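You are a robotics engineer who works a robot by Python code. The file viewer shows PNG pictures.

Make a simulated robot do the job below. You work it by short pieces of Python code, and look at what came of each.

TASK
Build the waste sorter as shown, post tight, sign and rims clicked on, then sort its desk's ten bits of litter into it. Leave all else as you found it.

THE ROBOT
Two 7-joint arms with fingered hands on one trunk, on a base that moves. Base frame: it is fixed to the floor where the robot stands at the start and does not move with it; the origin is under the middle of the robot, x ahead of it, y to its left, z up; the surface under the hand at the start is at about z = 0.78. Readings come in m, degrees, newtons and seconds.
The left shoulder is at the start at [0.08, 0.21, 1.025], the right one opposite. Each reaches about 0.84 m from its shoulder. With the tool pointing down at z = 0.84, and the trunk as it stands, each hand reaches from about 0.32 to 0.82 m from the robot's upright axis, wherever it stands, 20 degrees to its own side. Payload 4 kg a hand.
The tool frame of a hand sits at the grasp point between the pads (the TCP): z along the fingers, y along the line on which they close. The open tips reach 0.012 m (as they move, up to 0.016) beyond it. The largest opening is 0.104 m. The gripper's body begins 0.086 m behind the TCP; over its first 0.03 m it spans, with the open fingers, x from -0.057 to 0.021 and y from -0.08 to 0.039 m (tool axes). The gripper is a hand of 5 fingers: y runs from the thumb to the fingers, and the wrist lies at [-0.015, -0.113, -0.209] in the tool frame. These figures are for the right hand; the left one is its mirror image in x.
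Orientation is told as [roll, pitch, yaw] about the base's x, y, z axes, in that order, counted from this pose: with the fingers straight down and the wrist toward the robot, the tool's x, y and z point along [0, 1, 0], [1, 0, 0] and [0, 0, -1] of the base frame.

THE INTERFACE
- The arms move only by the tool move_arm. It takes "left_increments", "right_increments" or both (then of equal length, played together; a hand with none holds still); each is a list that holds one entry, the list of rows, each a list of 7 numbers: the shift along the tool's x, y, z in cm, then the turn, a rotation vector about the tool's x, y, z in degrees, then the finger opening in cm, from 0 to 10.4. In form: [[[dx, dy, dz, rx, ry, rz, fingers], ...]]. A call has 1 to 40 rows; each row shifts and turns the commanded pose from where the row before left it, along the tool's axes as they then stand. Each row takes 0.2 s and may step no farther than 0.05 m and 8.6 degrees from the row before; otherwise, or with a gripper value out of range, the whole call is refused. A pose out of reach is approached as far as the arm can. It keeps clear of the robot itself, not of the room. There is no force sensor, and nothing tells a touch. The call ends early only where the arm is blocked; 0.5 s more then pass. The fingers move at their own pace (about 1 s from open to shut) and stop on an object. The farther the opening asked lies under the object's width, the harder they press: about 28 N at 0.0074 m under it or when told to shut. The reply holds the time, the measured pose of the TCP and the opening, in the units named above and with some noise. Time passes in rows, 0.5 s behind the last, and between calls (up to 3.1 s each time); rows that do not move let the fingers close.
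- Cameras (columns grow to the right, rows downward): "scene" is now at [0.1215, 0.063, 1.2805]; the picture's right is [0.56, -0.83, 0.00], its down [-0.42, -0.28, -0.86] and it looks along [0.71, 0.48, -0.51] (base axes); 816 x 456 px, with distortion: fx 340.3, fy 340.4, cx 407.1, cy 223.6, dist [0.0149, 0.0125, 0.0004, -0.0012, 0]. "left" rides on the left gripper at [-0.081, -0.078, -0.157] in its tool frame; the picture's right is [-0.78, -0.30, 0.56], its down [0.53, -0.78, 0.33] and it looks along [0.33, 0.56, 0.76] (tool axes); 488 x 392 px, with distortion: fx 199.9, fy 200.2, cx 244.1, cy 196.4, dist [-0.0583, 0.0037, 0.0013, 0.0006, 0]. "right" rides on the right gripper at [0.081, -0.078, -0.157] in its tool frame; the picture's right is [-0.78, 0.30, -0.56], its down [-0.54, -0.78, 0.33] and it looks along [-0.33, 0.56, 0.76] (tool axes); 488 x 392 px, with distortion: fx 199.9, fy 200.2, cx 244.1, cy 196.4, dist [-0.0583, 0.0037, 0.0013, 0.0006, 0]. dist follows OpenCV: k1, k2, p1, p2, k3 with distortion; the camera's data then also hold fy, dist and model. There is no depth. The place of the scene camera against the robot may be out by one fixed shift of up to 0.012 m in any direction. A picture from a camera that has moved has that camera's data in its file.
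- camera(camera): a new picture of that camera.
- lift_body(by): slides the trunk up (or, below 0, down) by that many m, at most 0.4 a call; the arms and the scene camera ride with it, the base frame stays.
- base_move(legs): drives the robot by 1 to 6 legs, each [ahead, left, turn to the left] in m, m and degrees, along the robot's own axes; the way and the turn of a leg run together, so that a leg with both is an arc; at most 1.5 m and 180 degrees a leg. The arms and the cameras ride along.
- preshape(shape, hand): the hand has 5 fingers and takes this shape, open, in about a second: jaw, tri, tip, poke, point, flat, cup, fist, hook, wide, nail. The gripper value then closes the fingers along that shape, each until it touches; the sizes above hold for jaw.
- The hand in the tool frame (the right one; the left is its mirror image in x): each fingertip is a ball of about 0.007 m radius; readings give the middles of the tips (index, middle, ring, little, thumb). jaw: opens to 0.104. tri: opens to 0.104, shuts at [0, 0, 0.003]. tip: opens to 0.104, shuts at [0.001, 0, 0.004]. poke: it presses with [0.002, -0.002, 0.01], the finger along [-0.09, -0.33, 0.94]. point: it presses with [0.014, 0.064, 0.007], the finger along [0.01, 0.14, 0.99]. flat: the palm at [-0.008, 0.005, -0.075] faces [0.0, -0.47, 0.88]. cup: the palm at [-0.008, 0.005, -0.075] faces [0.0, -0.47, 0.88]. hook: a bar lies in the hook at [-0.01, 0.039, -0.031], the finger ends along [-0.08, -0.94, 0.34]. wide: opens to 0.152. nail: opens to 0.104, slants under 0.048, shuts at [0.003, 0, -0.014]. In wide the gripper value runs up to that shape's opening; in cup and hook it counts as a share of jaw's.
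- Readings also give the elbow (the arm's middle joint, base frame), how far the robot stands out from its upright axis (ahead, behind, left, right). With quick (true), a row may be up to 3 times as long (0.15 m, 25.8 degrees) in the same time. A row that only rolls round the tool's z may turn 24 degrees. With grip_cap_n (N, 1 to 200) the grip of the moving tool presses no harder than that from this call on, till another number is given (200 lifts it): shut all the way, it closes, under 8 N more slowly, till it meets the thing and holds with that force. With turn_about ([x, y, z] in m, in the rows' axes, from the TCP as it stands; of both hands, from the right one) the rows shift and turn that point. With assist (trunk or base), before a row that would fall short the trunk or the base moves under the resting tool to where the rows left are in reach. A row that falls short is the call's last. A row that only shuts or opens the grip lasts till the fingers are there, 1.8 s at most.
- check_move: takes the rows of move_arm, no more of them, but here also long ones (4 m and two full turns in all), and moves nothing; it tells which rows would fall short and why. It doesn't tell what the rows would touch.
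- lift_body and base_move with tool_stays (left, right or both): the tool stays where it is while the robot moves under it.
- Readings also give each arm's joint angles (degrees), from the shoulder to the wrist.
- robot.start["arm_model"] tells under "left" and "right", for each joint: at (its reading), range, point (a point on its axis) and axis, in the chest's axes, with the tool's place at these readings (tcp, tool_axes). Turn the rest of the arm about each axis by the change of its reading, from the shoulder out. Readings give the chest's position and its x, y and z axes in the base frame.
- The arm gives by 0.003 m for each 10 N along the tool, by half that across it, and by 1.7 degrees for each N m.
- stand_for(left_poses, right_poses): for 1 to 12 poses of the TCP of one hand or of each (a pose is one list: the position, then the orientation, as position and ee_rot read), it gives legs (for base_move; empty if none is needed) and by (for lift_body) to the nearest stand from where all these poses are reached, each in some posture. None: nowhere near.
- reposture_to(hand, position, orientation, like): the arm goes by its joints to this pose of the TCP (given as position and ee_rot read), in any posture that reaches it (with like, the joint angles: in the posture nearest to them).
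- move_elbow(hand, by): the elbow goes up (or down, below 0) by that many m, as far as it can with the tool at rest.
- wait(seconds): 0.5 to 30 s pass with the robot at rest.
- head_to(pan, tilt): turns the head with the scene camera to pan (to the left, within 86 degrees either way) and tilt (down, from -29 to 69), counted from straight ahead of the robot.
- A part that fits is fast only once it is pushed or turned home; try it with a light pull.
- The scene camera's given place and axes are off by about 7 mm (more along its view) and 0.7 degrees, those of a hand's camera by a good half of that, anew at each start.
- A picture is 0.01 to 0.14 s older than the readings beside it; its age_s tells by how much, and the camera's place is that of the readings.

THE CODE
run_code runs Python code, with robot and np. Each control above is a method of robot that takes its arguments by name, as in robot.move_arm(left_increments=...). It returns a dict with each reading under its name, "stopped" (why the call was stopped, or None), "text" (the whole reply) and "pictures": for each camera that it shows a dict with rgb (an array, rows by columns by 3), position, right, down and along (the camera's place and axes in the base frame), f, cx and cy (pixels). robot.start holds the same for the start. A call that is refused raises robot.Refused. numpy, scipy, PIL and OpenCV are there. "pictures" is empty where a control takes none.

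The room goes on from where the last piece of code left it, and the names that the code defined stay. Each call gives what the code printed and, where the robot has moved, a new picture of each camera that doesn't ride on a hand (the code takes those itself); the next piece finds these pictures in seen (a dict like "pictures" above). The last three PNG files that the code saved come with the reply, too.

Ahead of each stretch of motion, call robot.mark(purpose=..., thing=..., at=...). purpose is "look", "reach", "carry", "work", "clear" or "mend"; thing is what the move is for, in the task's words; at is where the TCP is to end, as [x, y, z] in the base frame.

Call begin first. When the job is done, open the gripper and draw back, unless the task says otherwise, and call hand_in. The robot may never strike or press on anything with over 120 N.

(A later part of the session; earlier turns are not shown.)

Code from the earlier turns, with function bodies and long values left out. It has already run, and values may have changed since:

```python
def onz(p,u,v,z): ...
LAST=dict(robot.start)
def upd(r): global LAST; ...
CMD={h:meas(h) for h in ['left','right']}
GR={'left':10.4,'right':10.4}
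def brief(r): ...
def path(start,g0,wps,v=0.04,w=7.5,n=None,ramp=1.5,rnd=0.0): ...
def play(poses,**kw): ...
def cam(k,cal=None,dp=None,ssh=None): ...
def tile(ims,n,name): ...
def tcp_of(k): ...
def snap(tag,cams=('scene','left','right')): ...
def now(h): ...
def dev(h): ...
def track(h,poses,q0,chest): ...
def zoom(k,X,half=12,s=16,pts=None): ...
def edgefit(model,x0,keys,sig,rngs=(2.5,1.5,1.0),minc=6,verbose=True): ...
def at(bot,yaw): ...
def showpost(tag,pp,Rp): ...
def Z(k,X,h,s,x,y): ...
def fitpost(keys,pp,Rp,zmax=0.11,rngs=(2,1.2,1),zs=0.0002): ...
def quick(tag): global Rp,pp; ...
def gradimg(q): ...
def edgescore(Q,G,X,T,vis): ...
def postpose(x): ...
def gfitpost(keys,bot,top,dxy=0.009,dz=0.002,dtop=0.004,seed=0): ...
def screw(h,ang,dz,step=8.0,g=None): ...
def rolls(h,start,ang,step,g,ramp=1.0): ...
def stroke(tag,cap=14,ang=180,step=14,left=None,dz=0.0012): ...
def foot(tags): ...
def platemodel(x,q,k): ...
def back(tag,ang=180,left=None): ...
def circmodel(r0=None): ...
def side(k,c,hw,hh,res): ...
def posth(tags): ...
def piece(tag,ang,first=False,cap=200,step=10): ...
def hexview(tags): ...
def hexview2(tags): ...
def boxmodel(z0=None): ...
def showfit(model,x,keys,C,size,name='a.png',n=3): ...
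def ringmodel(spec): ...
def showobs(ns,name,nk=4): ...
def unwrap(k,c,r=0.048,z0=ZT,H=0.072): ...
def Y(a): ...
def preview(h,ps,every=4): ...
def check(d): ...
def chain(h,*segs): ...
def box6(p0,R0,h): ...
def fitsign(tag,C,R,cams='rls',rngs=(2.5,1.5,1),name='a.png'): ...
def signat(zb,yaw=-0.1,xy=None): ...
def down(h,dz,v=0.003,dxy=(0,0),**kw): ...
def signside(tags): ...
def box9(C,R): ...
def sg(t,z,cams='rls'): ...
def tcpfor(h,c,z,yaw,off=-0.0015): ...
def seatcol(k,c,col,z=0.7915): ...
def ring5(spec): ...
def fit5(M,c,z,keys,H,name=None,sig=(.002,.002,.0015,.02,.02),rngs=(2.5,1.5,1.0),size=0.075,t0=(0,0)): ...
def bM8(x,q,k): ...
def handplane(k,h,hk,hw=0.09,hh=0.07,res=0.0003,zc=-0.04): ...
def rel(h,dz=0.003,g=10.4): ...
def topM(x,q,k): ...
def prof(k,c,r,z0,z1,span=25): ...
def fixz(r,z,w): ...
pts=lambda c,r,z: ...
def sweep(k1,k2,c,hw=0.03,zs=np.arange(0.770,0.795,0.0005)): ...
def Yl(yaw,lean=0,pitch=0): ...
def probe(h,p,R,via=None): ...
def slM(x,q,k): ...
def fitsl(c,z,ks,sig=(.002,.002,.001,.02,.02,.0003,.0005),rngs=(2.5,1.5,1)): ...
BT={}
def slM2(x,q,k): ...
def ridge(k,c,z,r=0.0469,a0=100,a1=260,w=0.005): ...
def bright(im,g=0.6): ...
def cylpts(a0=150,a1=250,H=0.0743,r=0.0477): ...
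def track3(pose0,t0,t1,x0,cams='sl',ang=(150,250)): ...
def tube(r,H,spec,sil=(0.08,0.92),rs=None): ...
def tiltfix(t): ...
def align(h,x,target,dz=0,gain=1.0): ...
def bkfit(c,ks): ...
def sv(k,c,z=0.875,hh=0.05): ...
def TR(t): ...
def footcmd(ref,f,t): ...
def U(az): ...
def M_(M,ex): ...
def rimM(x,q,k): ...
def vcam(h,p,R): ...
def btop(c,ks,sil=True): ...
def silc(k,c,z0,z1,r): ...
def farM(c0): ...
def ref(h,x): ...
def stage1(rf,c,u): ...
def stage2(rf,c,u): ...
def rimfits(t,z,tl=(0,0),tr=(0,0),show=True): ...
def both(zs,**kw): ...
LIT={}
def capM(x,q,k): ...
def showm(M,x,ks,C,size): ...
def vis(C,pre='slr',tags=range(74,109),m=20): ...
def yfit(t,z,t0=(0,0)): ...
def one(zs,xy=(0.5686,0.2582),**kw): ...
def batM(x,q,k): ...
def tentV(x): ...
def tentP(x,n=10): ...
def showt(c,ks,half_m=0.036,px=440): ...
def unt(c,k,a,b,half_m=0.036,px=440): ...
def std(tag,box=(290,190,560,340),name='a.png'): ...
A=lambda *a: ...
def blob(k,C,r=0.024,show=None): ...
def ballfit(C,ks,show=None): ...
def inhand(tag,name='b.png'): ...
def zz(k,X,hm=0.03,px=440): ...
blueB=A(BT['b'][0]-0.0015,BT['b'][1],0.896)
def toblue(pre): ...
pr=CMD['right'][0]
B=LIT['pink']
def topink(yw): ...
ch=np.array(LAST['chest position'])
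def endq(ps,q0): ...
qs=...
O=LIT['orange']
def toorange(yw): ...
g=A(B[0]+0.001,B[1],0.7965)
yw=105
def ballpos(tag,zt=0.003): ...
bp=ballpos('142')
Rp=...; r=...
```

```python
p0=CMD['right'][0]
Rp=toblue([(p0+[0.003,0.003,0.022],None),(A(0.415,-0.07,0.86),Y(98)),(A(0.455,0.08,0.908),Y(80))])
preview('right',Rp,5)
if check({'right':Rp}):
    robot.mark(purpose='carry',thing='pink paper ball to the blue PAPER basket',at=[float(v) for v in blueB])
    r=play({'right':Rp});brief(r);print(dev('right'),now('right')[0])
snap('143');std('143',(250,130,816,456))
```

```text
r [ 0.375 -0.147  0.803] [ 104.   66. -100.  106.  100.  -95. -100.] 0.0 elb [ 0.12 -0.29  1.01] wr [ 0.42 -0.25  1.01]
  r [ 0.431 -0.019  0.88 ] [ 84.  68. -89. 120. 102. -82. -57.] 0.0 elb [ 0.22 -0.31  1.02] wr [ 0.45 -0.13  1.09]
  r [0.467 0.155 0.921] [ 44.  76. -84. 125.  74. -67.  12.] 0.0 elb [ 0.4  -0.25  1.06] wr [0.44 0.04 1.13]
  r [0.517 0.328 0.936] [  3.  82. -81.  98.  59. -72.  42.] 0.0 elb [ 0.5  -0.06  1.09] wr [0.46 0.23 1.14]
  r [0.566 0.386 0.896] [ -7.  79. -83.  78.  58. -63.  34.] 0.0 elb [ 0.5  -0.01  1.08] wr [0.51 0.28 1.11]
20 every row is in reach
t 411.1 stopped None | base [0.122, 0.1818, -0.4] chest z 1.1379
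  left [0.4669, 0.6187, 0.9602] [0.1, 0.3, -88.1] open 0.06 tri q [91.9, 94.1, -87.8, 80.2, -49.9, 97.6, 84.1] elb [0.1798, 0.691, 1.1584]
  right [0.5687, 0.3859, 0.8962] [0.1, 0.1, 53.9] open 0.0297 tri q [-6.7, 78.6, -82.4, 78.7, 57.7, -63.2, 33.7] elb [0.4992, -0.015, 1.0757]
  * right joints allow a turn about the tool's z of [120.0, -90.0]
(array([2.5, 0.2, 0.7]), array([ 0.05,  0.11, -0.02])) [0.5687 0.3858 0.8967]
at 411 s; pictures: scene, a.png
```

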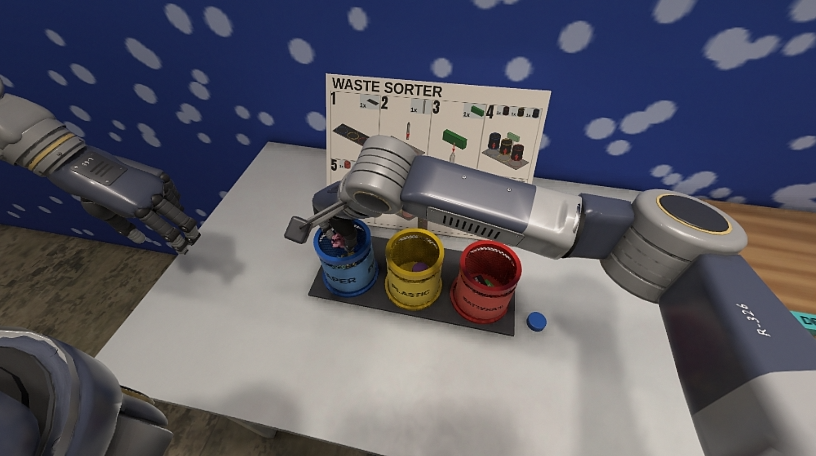

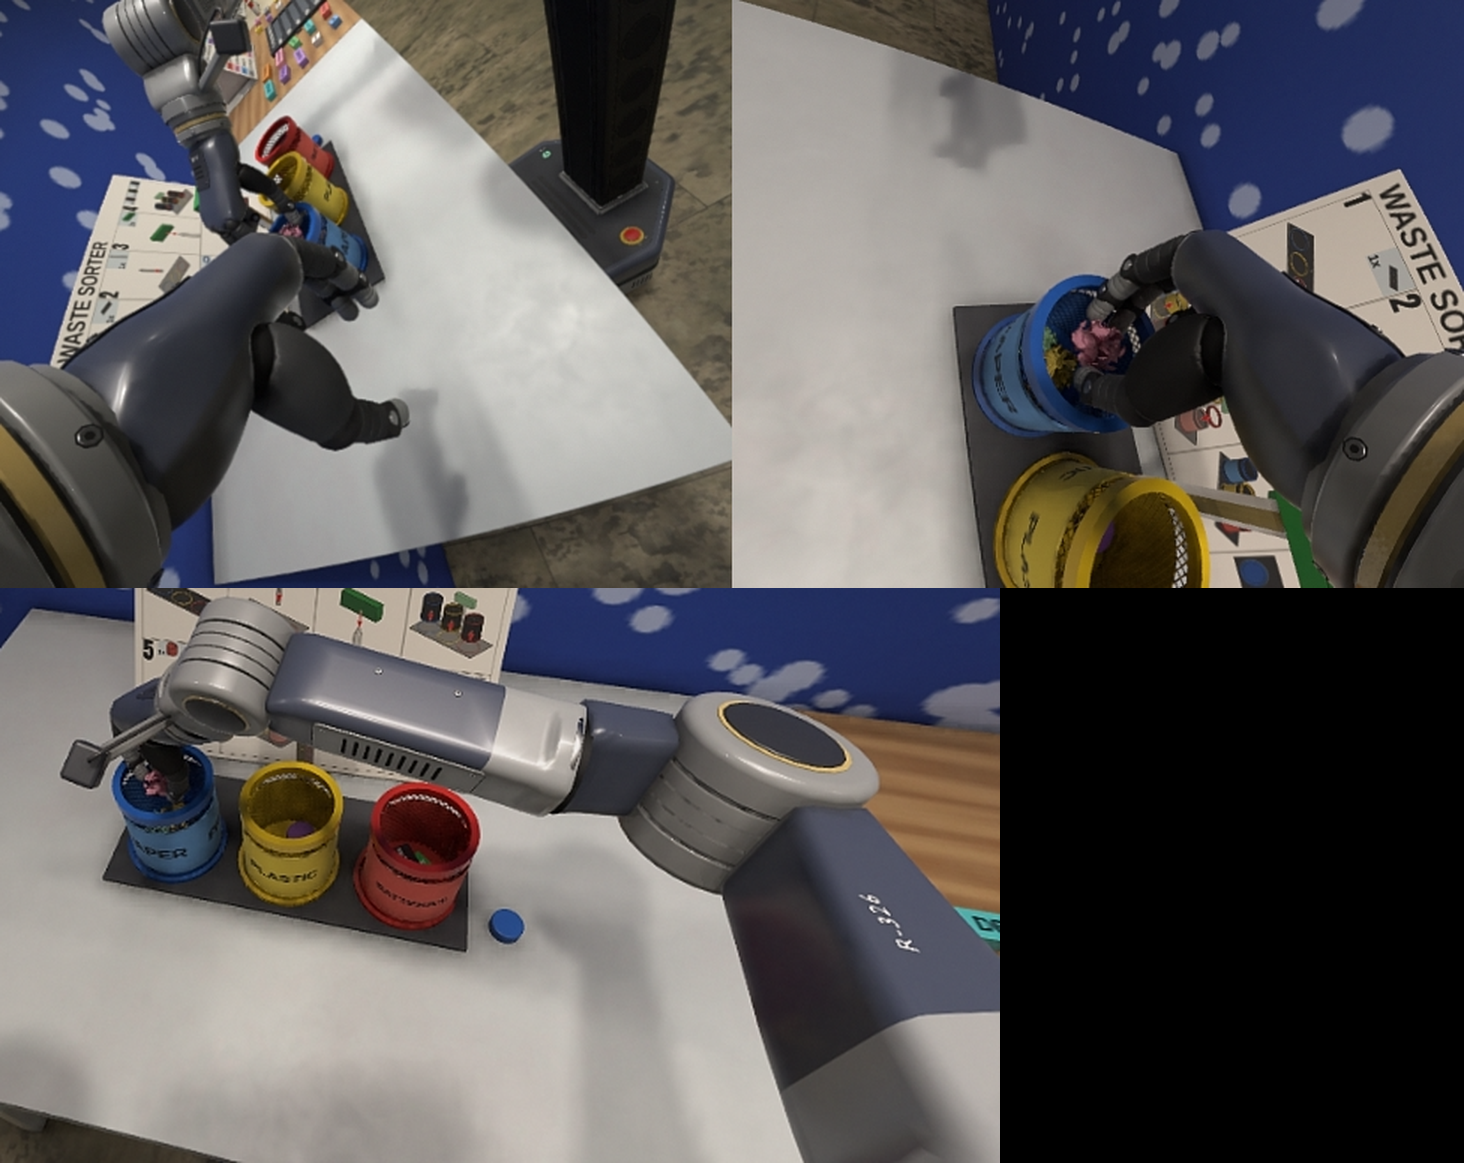

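```python
pr=CMD['right'][0];O=LIT['orange'];g=A(O[0],O[1],0.7965);yw=42
Rp=chain('right',4.4,4.4,([(pr+[-0.002,-0.003,0.036],Y(54),4.4),(A(0.535,0.28,0.942),Y(52),5),(A(0.55,0.10,0.94),Y(48),5.2),(A(0.65,-0.022,0.915),Y(45),5.2),(g+[-0.05,-0.02,0.06],Y(yw),5.2),(g+[-0.005,-0.002,0.026],Y(yw),5.2),(g,Y(yw),5.2)],dict(v=0.04,w=8,ramp=2.5)))
preview('right',Rp,4)
if check({'right':Rp}):
    robot.mark(purpose='reach',thing='orange paper ball (litter)',at=[float(v) for v in g])
    r=play({'right':Rp});brief(r);print(dev('right'),now('right')[0])
snap('144');std('144',(250,100,816,400));inhand('144');print(ballpos('144',0.004))
```

```text
r [0.566 0.386 0.896] [ -7.  78. -83.  79.  57. -63.  34.] 0.0 elb [ 0.5  -0.01  1.08] wr [0.51 0.29 1.11]
  r [0.552 0.351 0.939] [ -1.  82. -80.  88.  60. -69.  37.] 0.0 elb [ 0.5  -0.04  1.09] wr [0.5  0.25 1.15]
  r [0.538 0.196 0.942] [ 30.  79. -79. 113.  65. -72.  31.] 0.0 elb [ 0.45 -0.19  1.08] wr [0.48 0.1  1.15]
  r [0.573 0.043 0.935] [ 58.  75. -78. 112.  78. -70.   4.] 0.0 elb [ 0.34 -0.28  1.06] wr [ 0.51 -0.05  1.14]
  r [ 0.699 -0.022  0.899] [ 51.  74. -77.  81.  83. -65. -19.] 0.0 elb [ 0.37 -0.26  1.05] wr [ 0.63 -0.11  1.11]
  r [ 0.835 -0.004  0.827] [ 21.  74. -71.  31.  90. -56. -42.] 0.0 elb [ 0.47 -0.15  1.05] wr [ 0.76 -0.09  1.04]
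  r [ 0.842 -0.001  0.797] [ 17.  73. -70.  23.  92. -54. -48.] 0.0 elb [ 0.47 -0.13  1.04] wr [ 0.77 -0.09  1.01]
23 every row is in reach
t 417.6 stopped None | base [0.122, 0.1818, -0.4] chest z 1.1358
  left [0.4672, 0.6187, 0.96] [0.1, 0.3, -88.1] open 0.06 tri q [91.9, 94.2, -87.7, 80.0, -49.7, 97.9, 84.0] elb [0.1764, 0.6908, 1.1561]
  right [0.8425, -0.0024, 0.7997] [-0.1, 0.0, 42.0] open 0.0509 tri q [17.9, 72.1, -66.9, 25.1, 88.1, -54.9, -46.8] elb [0.469, -0.1328, 1.0371]
  * right joints allow a turn about the tool's z of [100.0, -10.0]
(array([ 0.7, -2.5,  3.2]), array([-0.02, -0.07, -0.08])) [ 0.8431 -0.0036  0.7997]
[0.0019 0.0003 0.004 ]
at 418 s; pictures: scene, a.png, b.png
```

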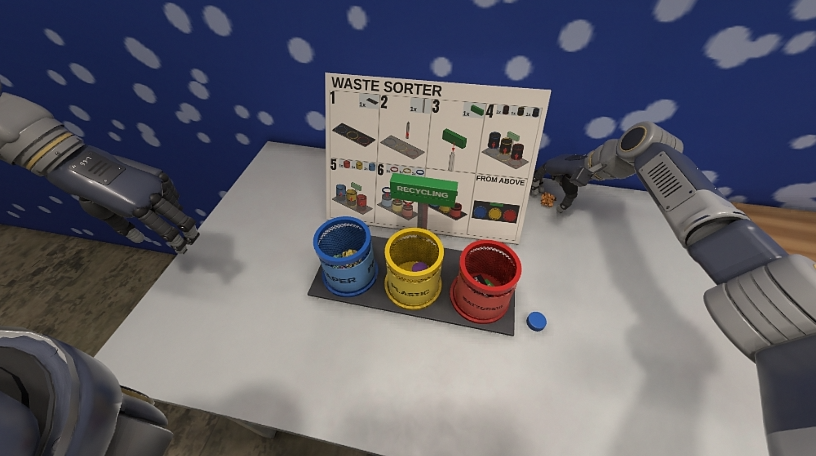

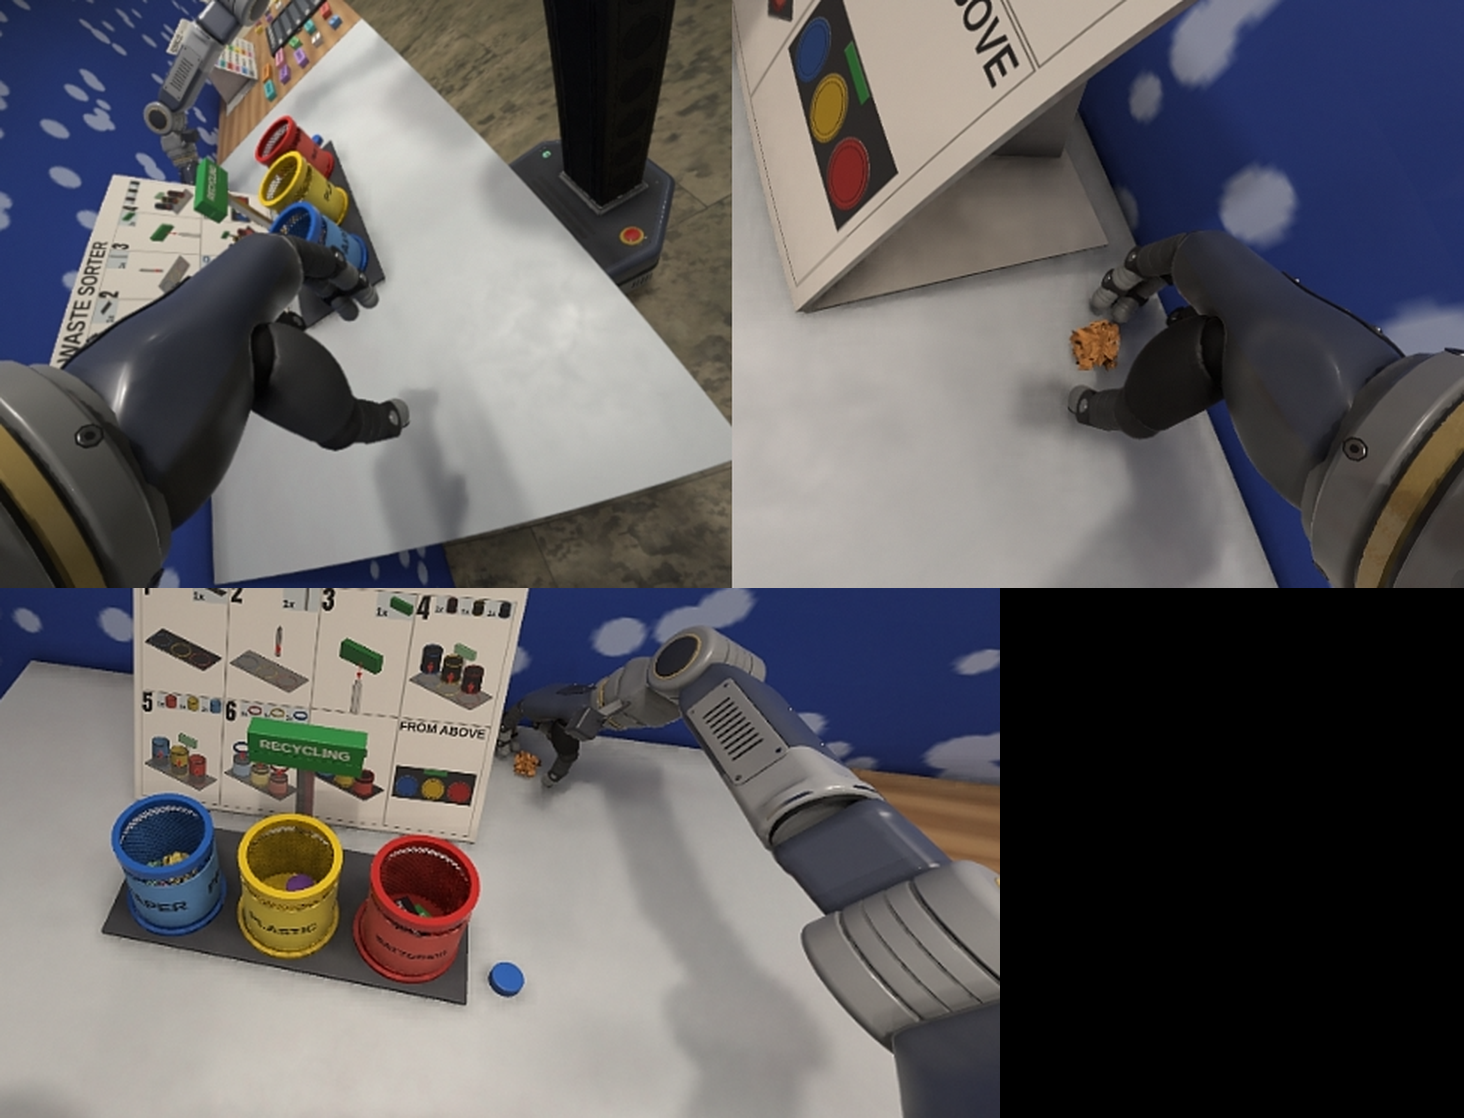

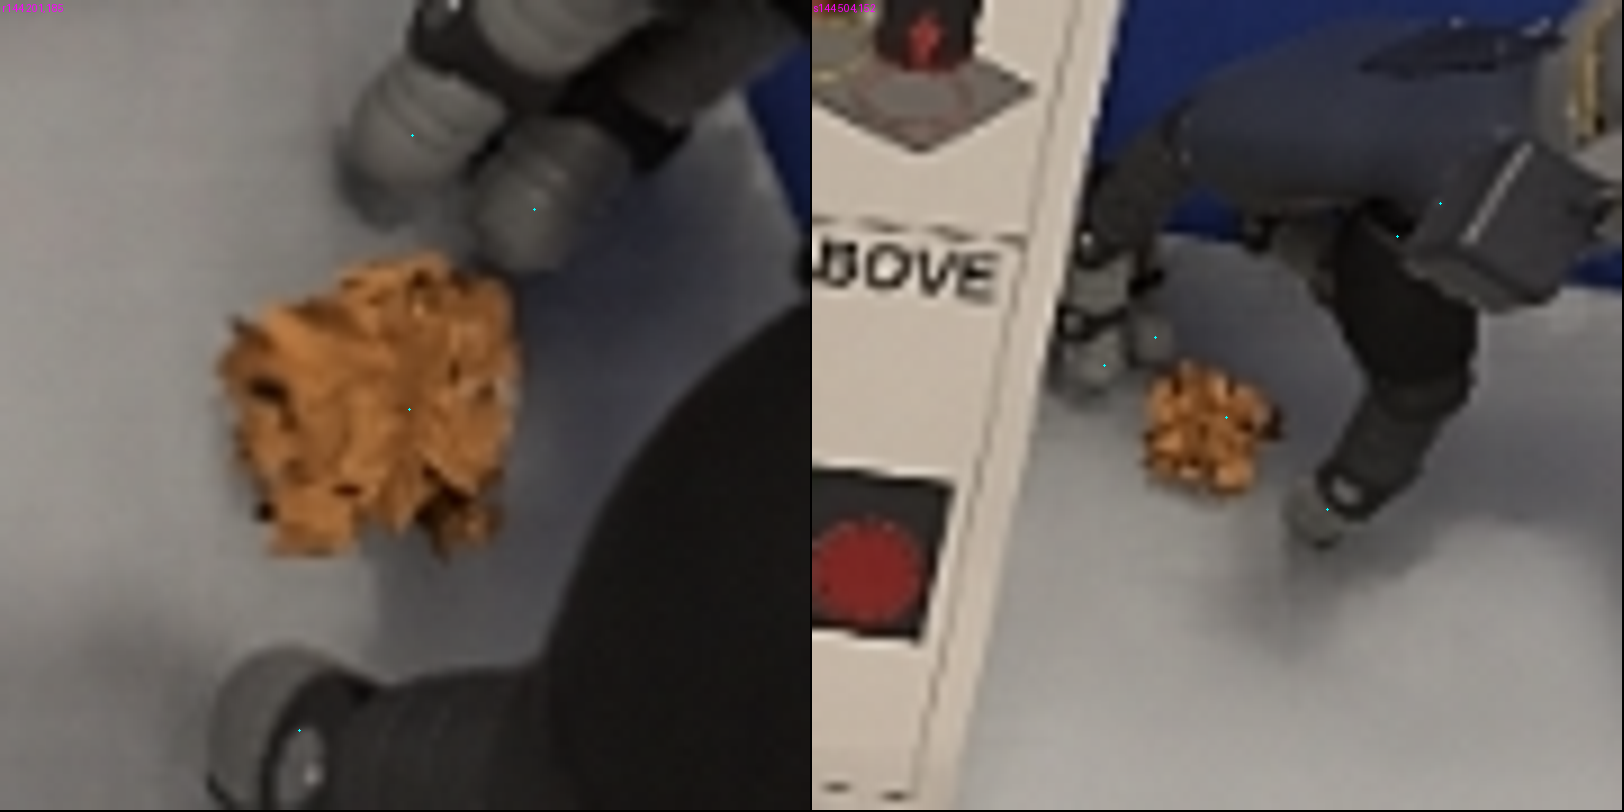

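```python
R=CMD['right'][1];tgt=CMD['right'][0]+R@A(0.0014,0.0005,0.0025)
Rp=chain('right',([(tgt,None,3.8)],dict(n=2)),3.3,2.9,2.5,2.1,1.7)
r=play({'right':Rp},grip_cap_n=2);snap('145');bp=ballpos('145');print(r['t'],r['stopped'],r['right_opening'],now('right')[0],r['right_fingertips'],bp)
inhand('145')
```

```text
420.1 None 0.026 [ 0.8413 -0.0016  0.7972] [[0.0075, 0.0187, 0.004], [-0.0092, 0.0206, 0.0049], [-0.0246, -0.0071, -0.0592], [-0.0361, -0.0069, -0.0648], [0.001, -0.0206, 0.0025]] [-0.0015  0.003   0.003 ]
at 420 s; pictures: scene, b.png
```

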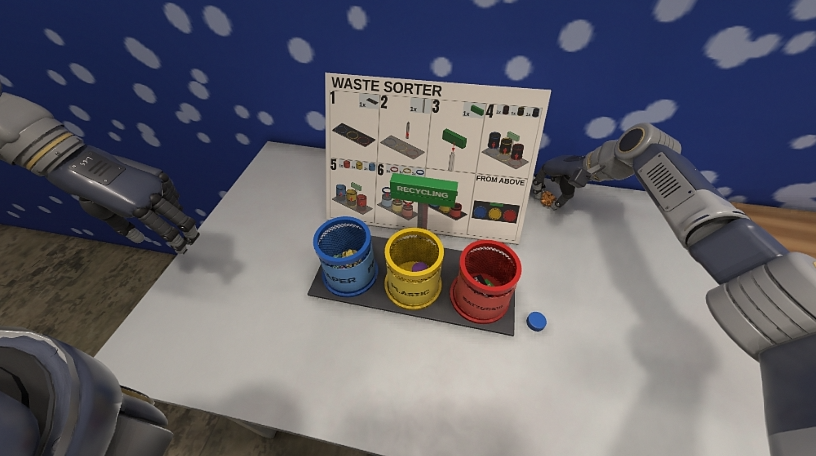

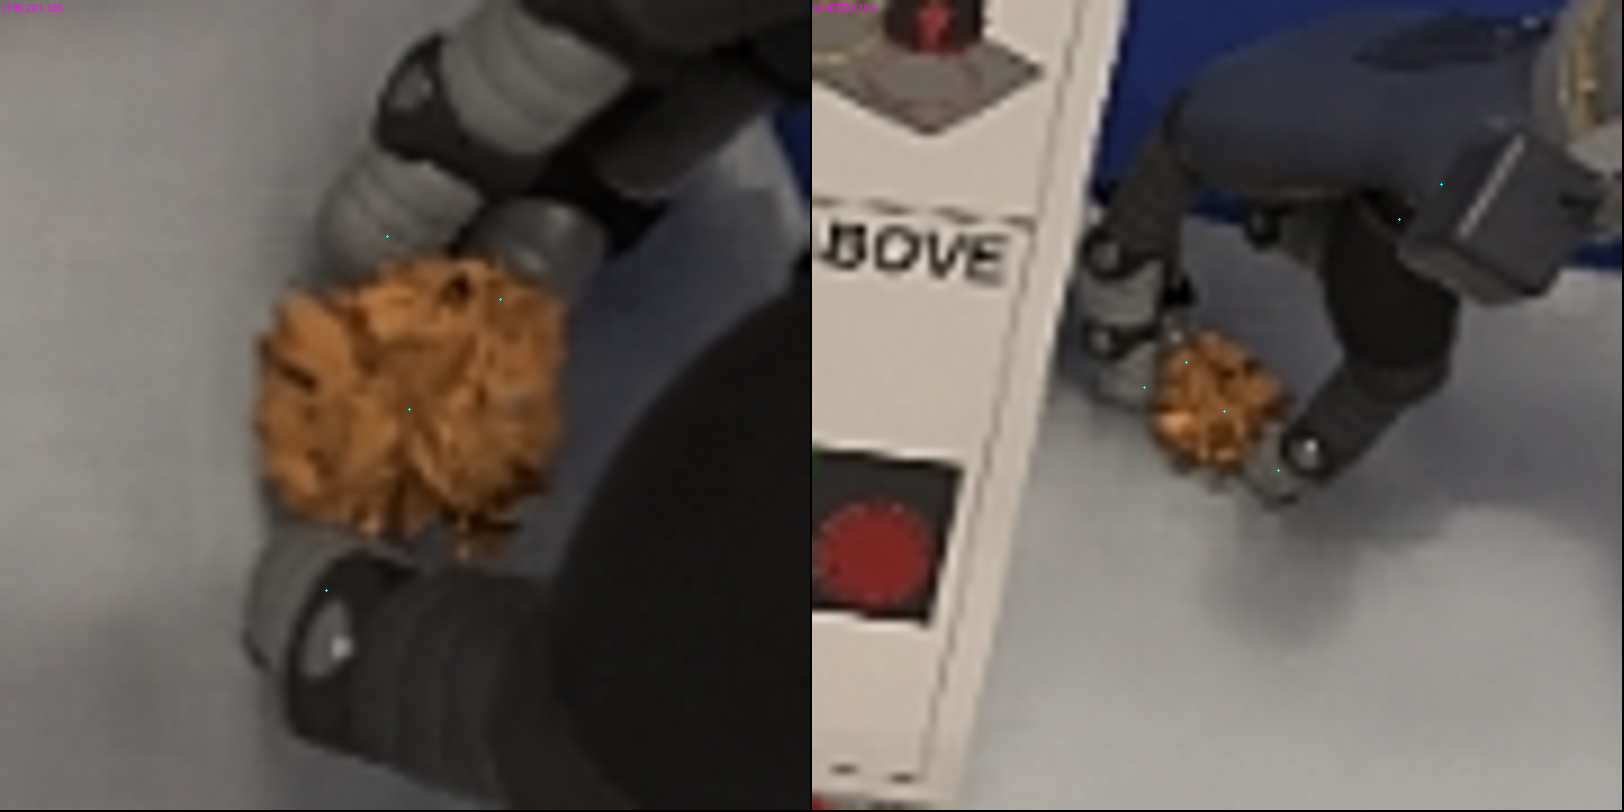

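```python
p0=CMD['right'][0]
Rp=toblue([(p0+[-0.004,-0.002,0.022],None),(A(0.78,-0.022,0.855),Y(43)),(A(0.64,-0.025,0.90),Y(45)),(A(0.505,0.07,0.926),Y(48))])
preview('right',Rp,5)
if check({'right':Rp}):
    robot.mark(purpose='carry',thing='orange paper ball to the blue PAPER basket',at=[float(v) for v in blueB])
    r=play({'right':Rp});brief(r);print(dev('right'),now('right')[0])
snap('146');std('146',(250,130,816,456))
```

```text
r [ 0.841 -0.     0.801] [ 18.  73. -70.  26.  91. -54. -46.] 0.0 elb [ 0.47 -0.14  1.04] wr [ 0.77 -0.09  1.01]
  r [ 0.707 -0.024  0.882] [ 50.  72. -78.  79.  82. -63. -20.] 0.0 elb [ 0.38 -0.26  1.04] wr [ 0.64 -0.11  1.09]
  r [0.54  0.022 0.919] [ 67.  72. -81. 119.  77. -70.   2.] 0.0 elb [ 0.3  -0.3   1.04] wr [ 0.47 -0.07  1.13]
  r [0.487 0.19  0.93 ] [ 31.  76. -82. 123.  60. -75.  39.] 0.0 elb [ 0.45 -0.2   1.06] wr [0.43 0.09 1.14]
  r [0.537 0.358 0.935] [ -3.  81. -79.  89.  59. -71.  38.] 0.0 elb [ 0.5  -0.04  1.09] wr [0.48 0.26 1.14]
  r [0.566 0.386 0.896] [ -7.  78. -81.  79.  57. -64.  34.] 0.0 elb [ 0.5  -0.01  1.07] wr [0.51 0.28 1.11]
24 every row is in reach
t 425.4 stopped None | base [0.122, 0.1818, -0.4] chest z 1.1329
  left [0.4671, 0.6189, 0.9601] [0.1, 0.3, -88.1] open 0.06 tri q [91.9, 94.5, -87.5, 80.1, -49.5, 98.0, 84.3] elb [0.1764, 0.6908, 1.1561]
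  right [0.5676, 0.3849, 0.8965] [0.1, 0.0, 53.7] open 0.0256 tri q [-6.4, 78.1, -81.1, 79.5, 56.9, -64.5, 33.8] elb [0.4993, -0.0134, 1.0687]
  * right joints allow a turn about the tool's z of [120.0, -90.0]
(array([ 2.2, -0.2,  2. ]), array([ 0.14,  0.01, -0.36])) [0.5684 0.3854 0.898 ]
at 425 s; pictures: scene, a.png
```

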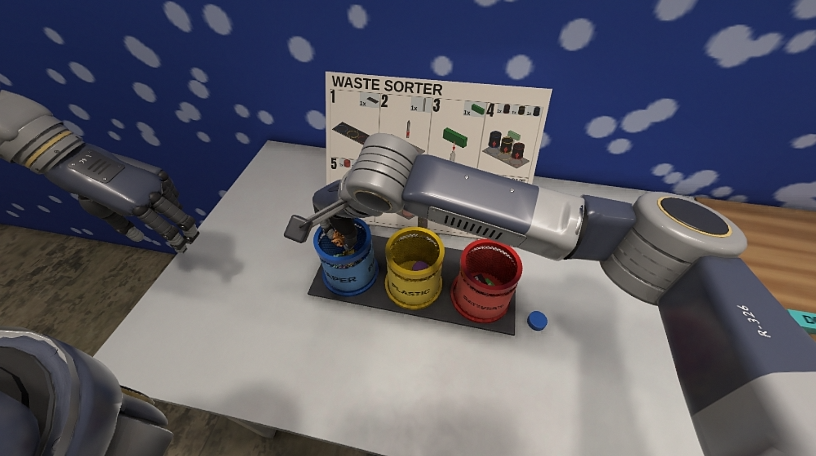

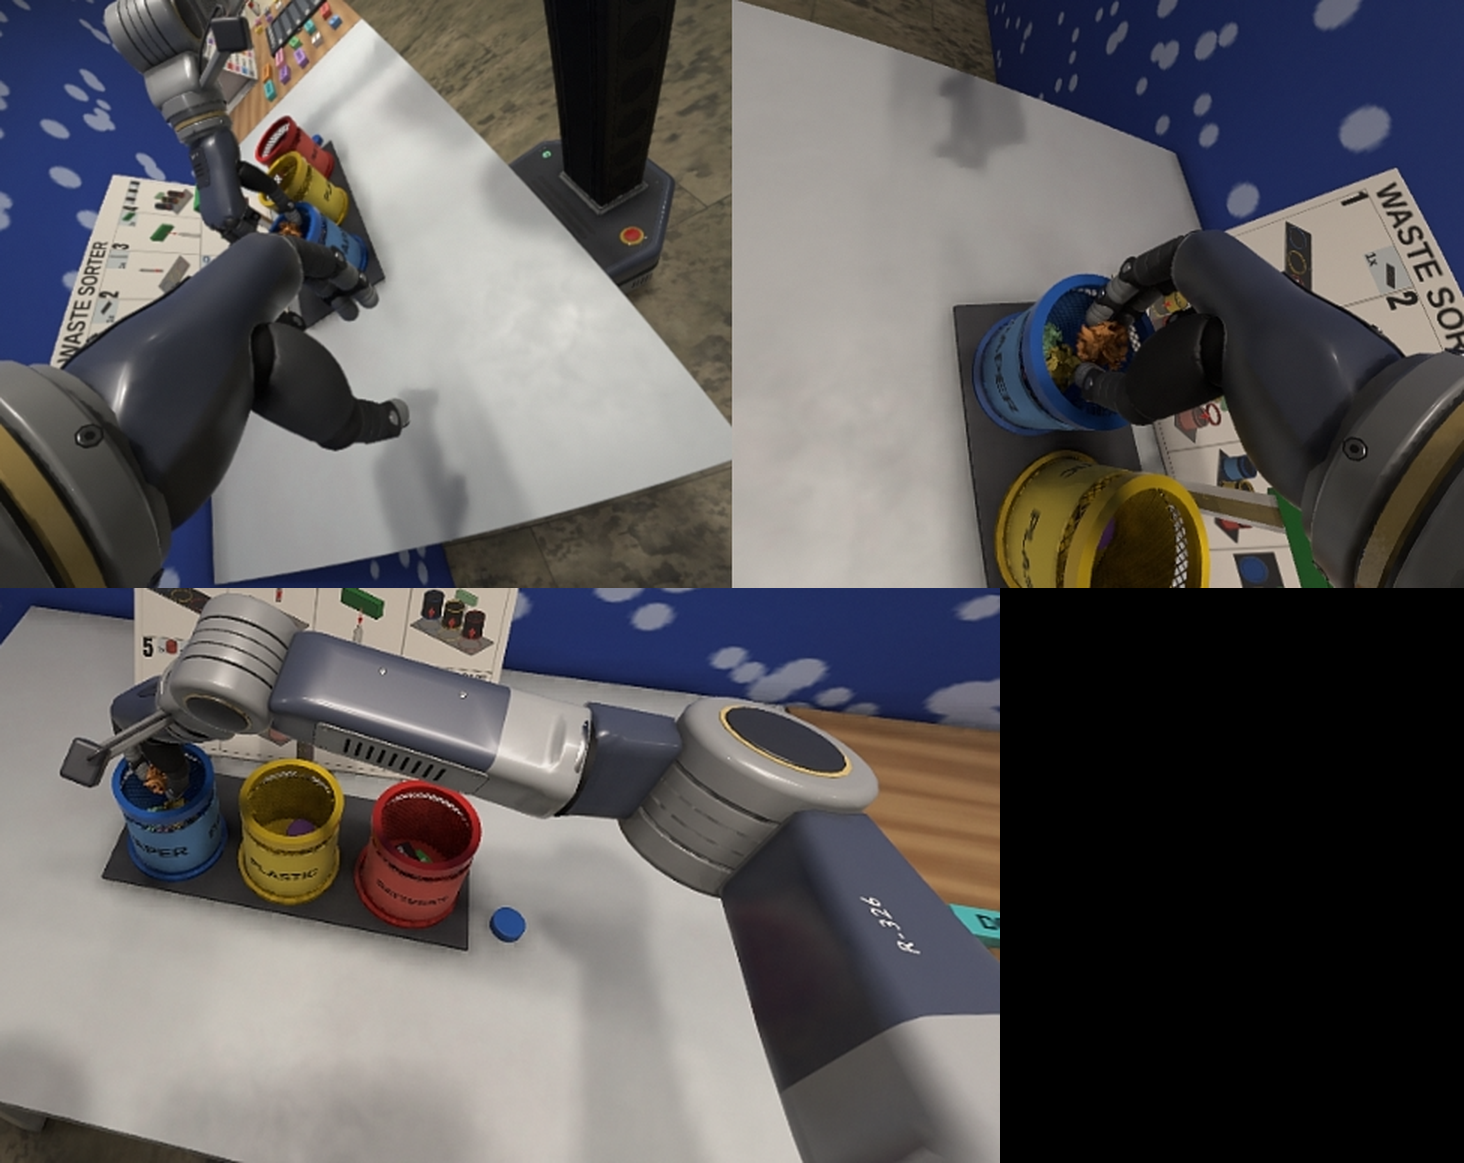

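```python
pr=CMD['right'][0];Cp=LIT['bcap'];yw=4
g=A(Cp[0]+0.0008,Cp[1],0.812)
Rp=chain('right',4.4,4.4,([(pr+[-0.002,-0.003,0.036],Y(52),4.4),(A(0.535,0.28,0.942),Y(36),4.6),(A(0.53,0.12,0.94),Y(14),4.8),(A(0.537,0.035,0.905),Y(yw+1),4.8),(g+[0,-0.002,0.03],Y(yw),4.8),(g,Y(yw),4.8)],dict(v=0.038,w=8,ramp=2.5)))
preview('right',Rp,2)
if check({'right':Rp}):
    robot.mark(purpose='reach',thing='blue bottle cap (litter)',at=[float(Cp[0]),float(Cp[1]),0.7925])
    r=play({'right':Rp});brief(r);print(dev('right'),now('right')[0])
snap('147');std('147',(290,190,640,380))
x=edgefit(capM,Cp,['r147'],[0.003,0.003,0.0003,0.0003])
```

```text
r [0.566 0.386 0.896] [ -7.  78. -81.  79.  57. -64.  33.] 0.0 elb [ 0.5  -0.01  1.07] wr [0.51 0.28 1.11]
  r [0.566 0.385 0.903] [ -7.  79. -81.  79.  58. -65.  34.] 0.0 elb [ 0.5  -0.01  1.07] wr [0.51 0.29 1.11]
  r [0.555 0.36  0.938] [ -4.  82. -79.  87.  56. -73.  44.] 0.0 elb [ 0.5  -0.03  1.09] wr [0.49 0.27 1.15]
  r [0.536 0.29  0.942] [  7.  82. -80. 103.  54. -81.  56.] 0.0 elb [ 0.5  -0.08  1.09] wr [0.46 0.21 1.15]
  r [0.532 0.217 0.942] [ 18.  81. -80. 114.  52. -87.  64.] 0.0 elb [ 0.48 -0.14  1.08] wr [0.44 0.15 1.15]
  r [0.53  0.143 0.941] [ 31.  80. -80. 123.  51. -92.  68.] 0.0 elb [ 0.45 -0.2   1.08] wr [0.43 0.1  1.15]
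  r [0.532 0.071 0.93 ] [ 46.  77. -82. 128.  50. -90.  66.] 0.0 elb [ 0.39 -0.25  1.06] wr [0.42 0.04 1.14]
  r [0.539 0.031 0.878] [ 57.  70. -94. 128.  39. -83.  64.] 0.0 elb [ 0.34 -0.28  1.03] wr [0.43 0.01 1.09]
  r [0.541 0.031 0.819] [  60.   64. -106.  124.   27.  -76.   66.] 0.0 elb [ 0.32 -0.27  1.01] wr [0.43 0.01 1.03]
  r [0.541 0.032 0.812] [  61.   63. -107.  123.   25.  -75.   66.] 0.0 elb [ 0.32 -0.27  1.  ] wr [0.43 0.01 1.02]
18 every row is in reach
t 430.2 stopped None | base [0.122, 0.1818, -0.4] chest z 1.1346
  left [0.4673, 0.6186, 0.9601] [0.1, 0.3, -88.1] open 0.06 tri q [91.7, 94.3, -87.7, 79.9, -49.7, 97.9, 84.1] elb [0.1803, 0.69, 1.1563]
  right [0.5418, 0.0313, 0.8146] [0.0, 0.2, 3.7] open 0.0473 tri q [60.2, 62.9, -106.6, 123.0, 25.3, -75.4, 66.1] elb [0.3214, -0.2723, 1.0056]
  * right joints allow a turn about the tool's z of [100.0, -50.0]
(array([ 0.8, -1.2,  2.9]), array([-0.07,  0.25, -0.28])) [0.5413 0.0307 0.8149]
fit [0.5394 0.0315 0.0153 0.0134] sd [0.0001 0.0001 0.0001 0.0002] {'r147': (67, 0.02)}
at 430 s; pictures: scene, a.png
```

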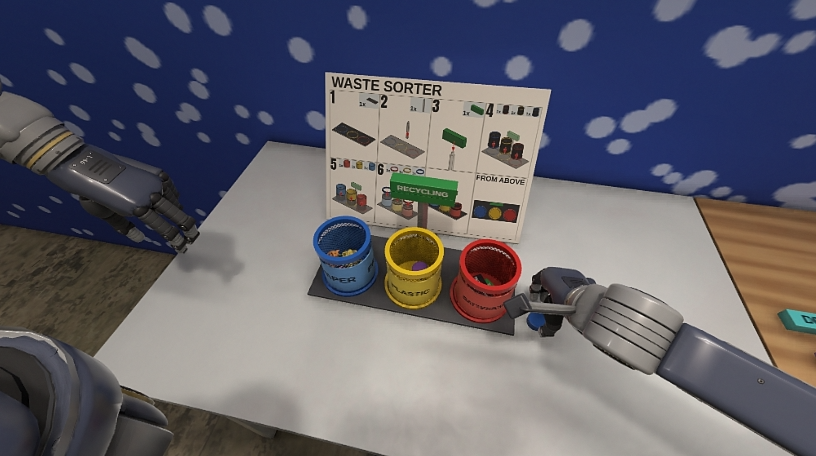

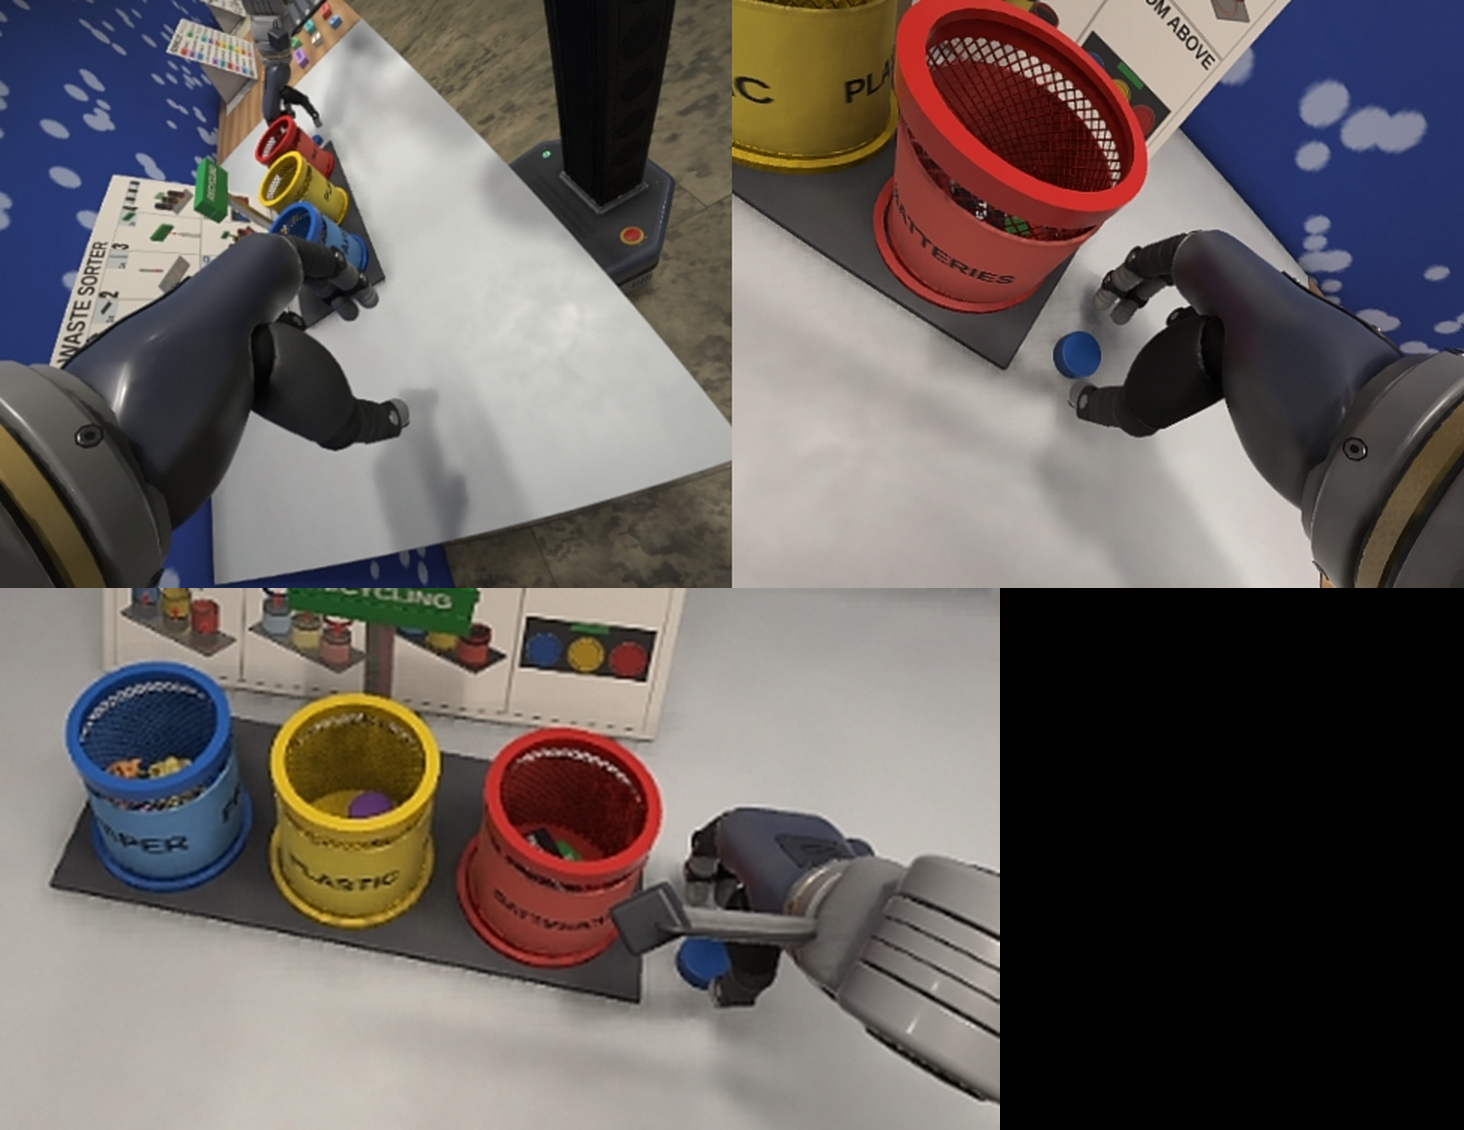

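```python
q=cam('r147');p,R=tcp_of('r147')
for nm,(u,v),xp in [('PIP disc',(267,175),0.017),('PIP outer',(262,169),0.009),('prox outer',(280,161),0.009),('MCP outer',(305,154),0.009)]:
    o=R.T@(q['position']-p);d=R.T@(onz(q,u,v,0.79)-q['position']);print(nm,o+d*(xp-o[0])/d[0])
tgt=CMD['right'][0]+[-0.002,0.0005,-0.0222]
robot.mark(purpose='reach',thing='blue bottle cap (litter)',at=[0.5394,0.0315,0.7925])
Rp=chain('right',([(tgt,None,4.4)],dict(v=0.009,ramp=1.0)),3.6,3.0,2.5,2.0)
r=play({'right':Rp},grip_cap_n=4);snap('148');print(r['t'],r['stopped'],r['right_opening'],now('right')[0],r['right_fingertips'])
inhand('148')
p0=CMD['right'][0];yel=A(BT['y'][0]-0.002,BT['y'][1],0.896)
Rp=path(CMD['right'],GR['right'],[(p0+[0,-0.002,0.03],None),(A(0.533,0.034,0.90),Y(3)),(A(0.525,0.11,0.932),Y(0)),(A(0.54,0.22,0.934),Y(-5)),(yel+[-0.004,-0.004,0.028],Y(-8)),(yel,Y(-8))],v=0.035,ramp=2)
preview('right',Rp,2);okk=check({'right':Rp})
```

```text
PIP disc [ 0.017   0.038  -0.0357]
PIP outer [ 0.009   0.0699 -0.0065]
prox outer [ 0.009   0.0623 -0.0369]
MCP outer [ 0.009   0.0487 -0.0696]
433.9 None 0.0271 [0.5398 0.0314 0.7917] [[0.0095, 0.0203, 0.004], [-0.01, 0.0205, 0.0039], [-0.0248, -0.0059, -0.0617], [-0.0366, -0.0063, -0.067], [0.0004, -0.0204, 0.0029]]
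  r [0.539 0.032 0.798] [  61.   62. -110.  122.   22.  -73.   67.] 0.0 elb [ 0.32 -0.27  1.  ] wr [0.43 0.01 1.01]
  r [0.537 0.031 0.859] [ 58.  67. -98. 127.  33. -82.  66.] 0.0 elb [ 0.34 -0.27  1.02] wr [0.42 0.01 1.07]
  r [0.529 0.054 0.918] [ 47.  73. -84. 129.  44. -96.  72.] 0.0 elb [ 0.39 -0.25  1.04] wr [0.42 0.04 1.13]
  r [0.525 0.121 0.932] [  27.   75.  -80.  124.   44. -106.   84.] 0.0 elb [ 0.46 -0.18  1.06] wr [0.41 0.11 1.14]
  r [0.533 0.19  0.934] [  10.   77.  -79.  112.   43. -110.   92.] 0.0 elb [ 0.49 -0.1   1.06] wr [0.42 0.18 1.14]
  r [0.559 0.252 0.927] [  -3.   78.  -79.   97.   42. -108.   94.] 0.0 elb [ 0.5  -0.04  1.07] wr [0.44 0.25 1.14]
  r [0.566 0.259 0.896] [  -3.   75.  -82.   94.   39. -104.   95.] 0.0 elb [ 0.5  -0.03  1.06] wr [0.45 0.26 1.11]
  r [0.566 0.259 0.896] [  -3.   75.  -82.   94.   39. -104.   95.] 0.0 elb [ 0.5  -0.03  1.06] wr [0.45 0.26 1.11]
13 every row is in reach
at 434 s; pictures: scene, b.png
```

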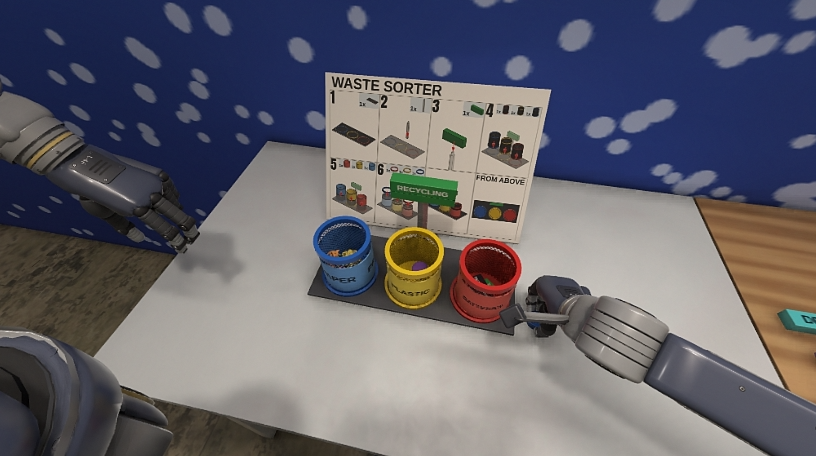

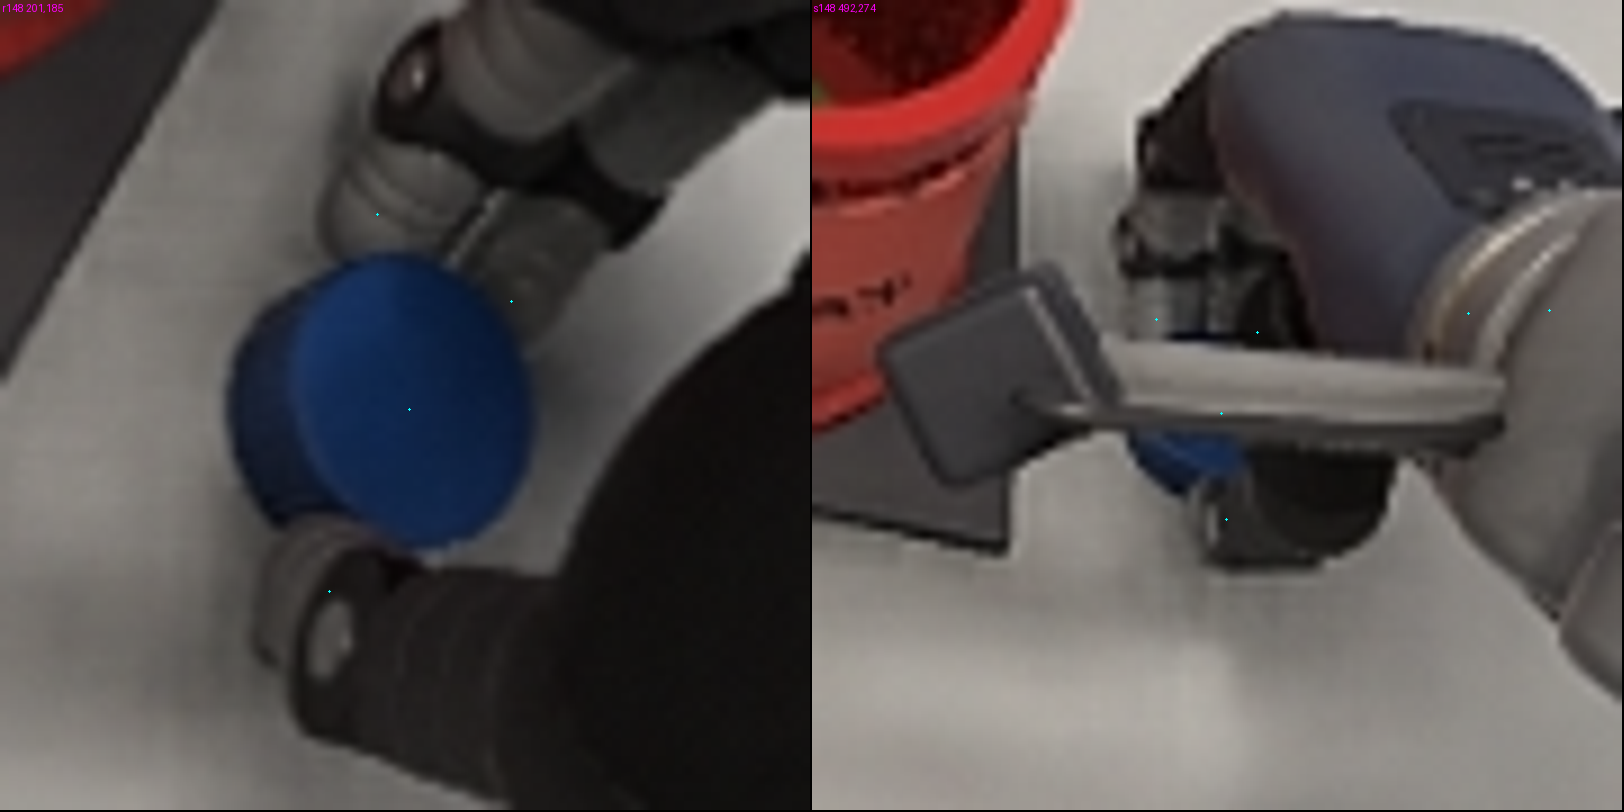

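```python
robot.mark(purpose='carry',thing='blue bottle cap to the yellow PLASTIC basket',at=[float(v) for v in yel])
r=play({'right':Rp});brief(r);print(dev('right'),now('right')[0])
snap('149');std('149',(290,150,640,340))
tile([zoom('r149',A(0.568,0.3856,0.85),60,7),zoom('r149',A(0.568,0.259,0.87),60,7)],2,'b.png')
```

```text
t 437.0 stopped None | base [0.122, 0.1818, -0.4] chest z 1.1382
  left [0.467, 0.6189, 0.9598] [0.1, 0.3, -88.1] open 0.06 tri q [91.9, 94.0, -87.9, 80.2, -50.0, 97.6, 84.0] elb [0.1768, 0.6902, 1.1595]
  right [0.5674, 0.2585, 0.8981] [-0.3, 0.1, -8.5] open 0.0272 tri q [-2.6, 86.2, -92.5, 93.9, 50.2, -97.2, 103.1] elb [0.5063, -0.0352, 1.1194]
  * right joints allow a turn about the tool's z of [100.0, -230.0]
(array([ 1.3, -1. ,  2.3]), array([-0.32,  0.26, -0.37])) [0.5676 0.2583 0.8983]
at 437 s; pictures: scene, a.png, b.png
```

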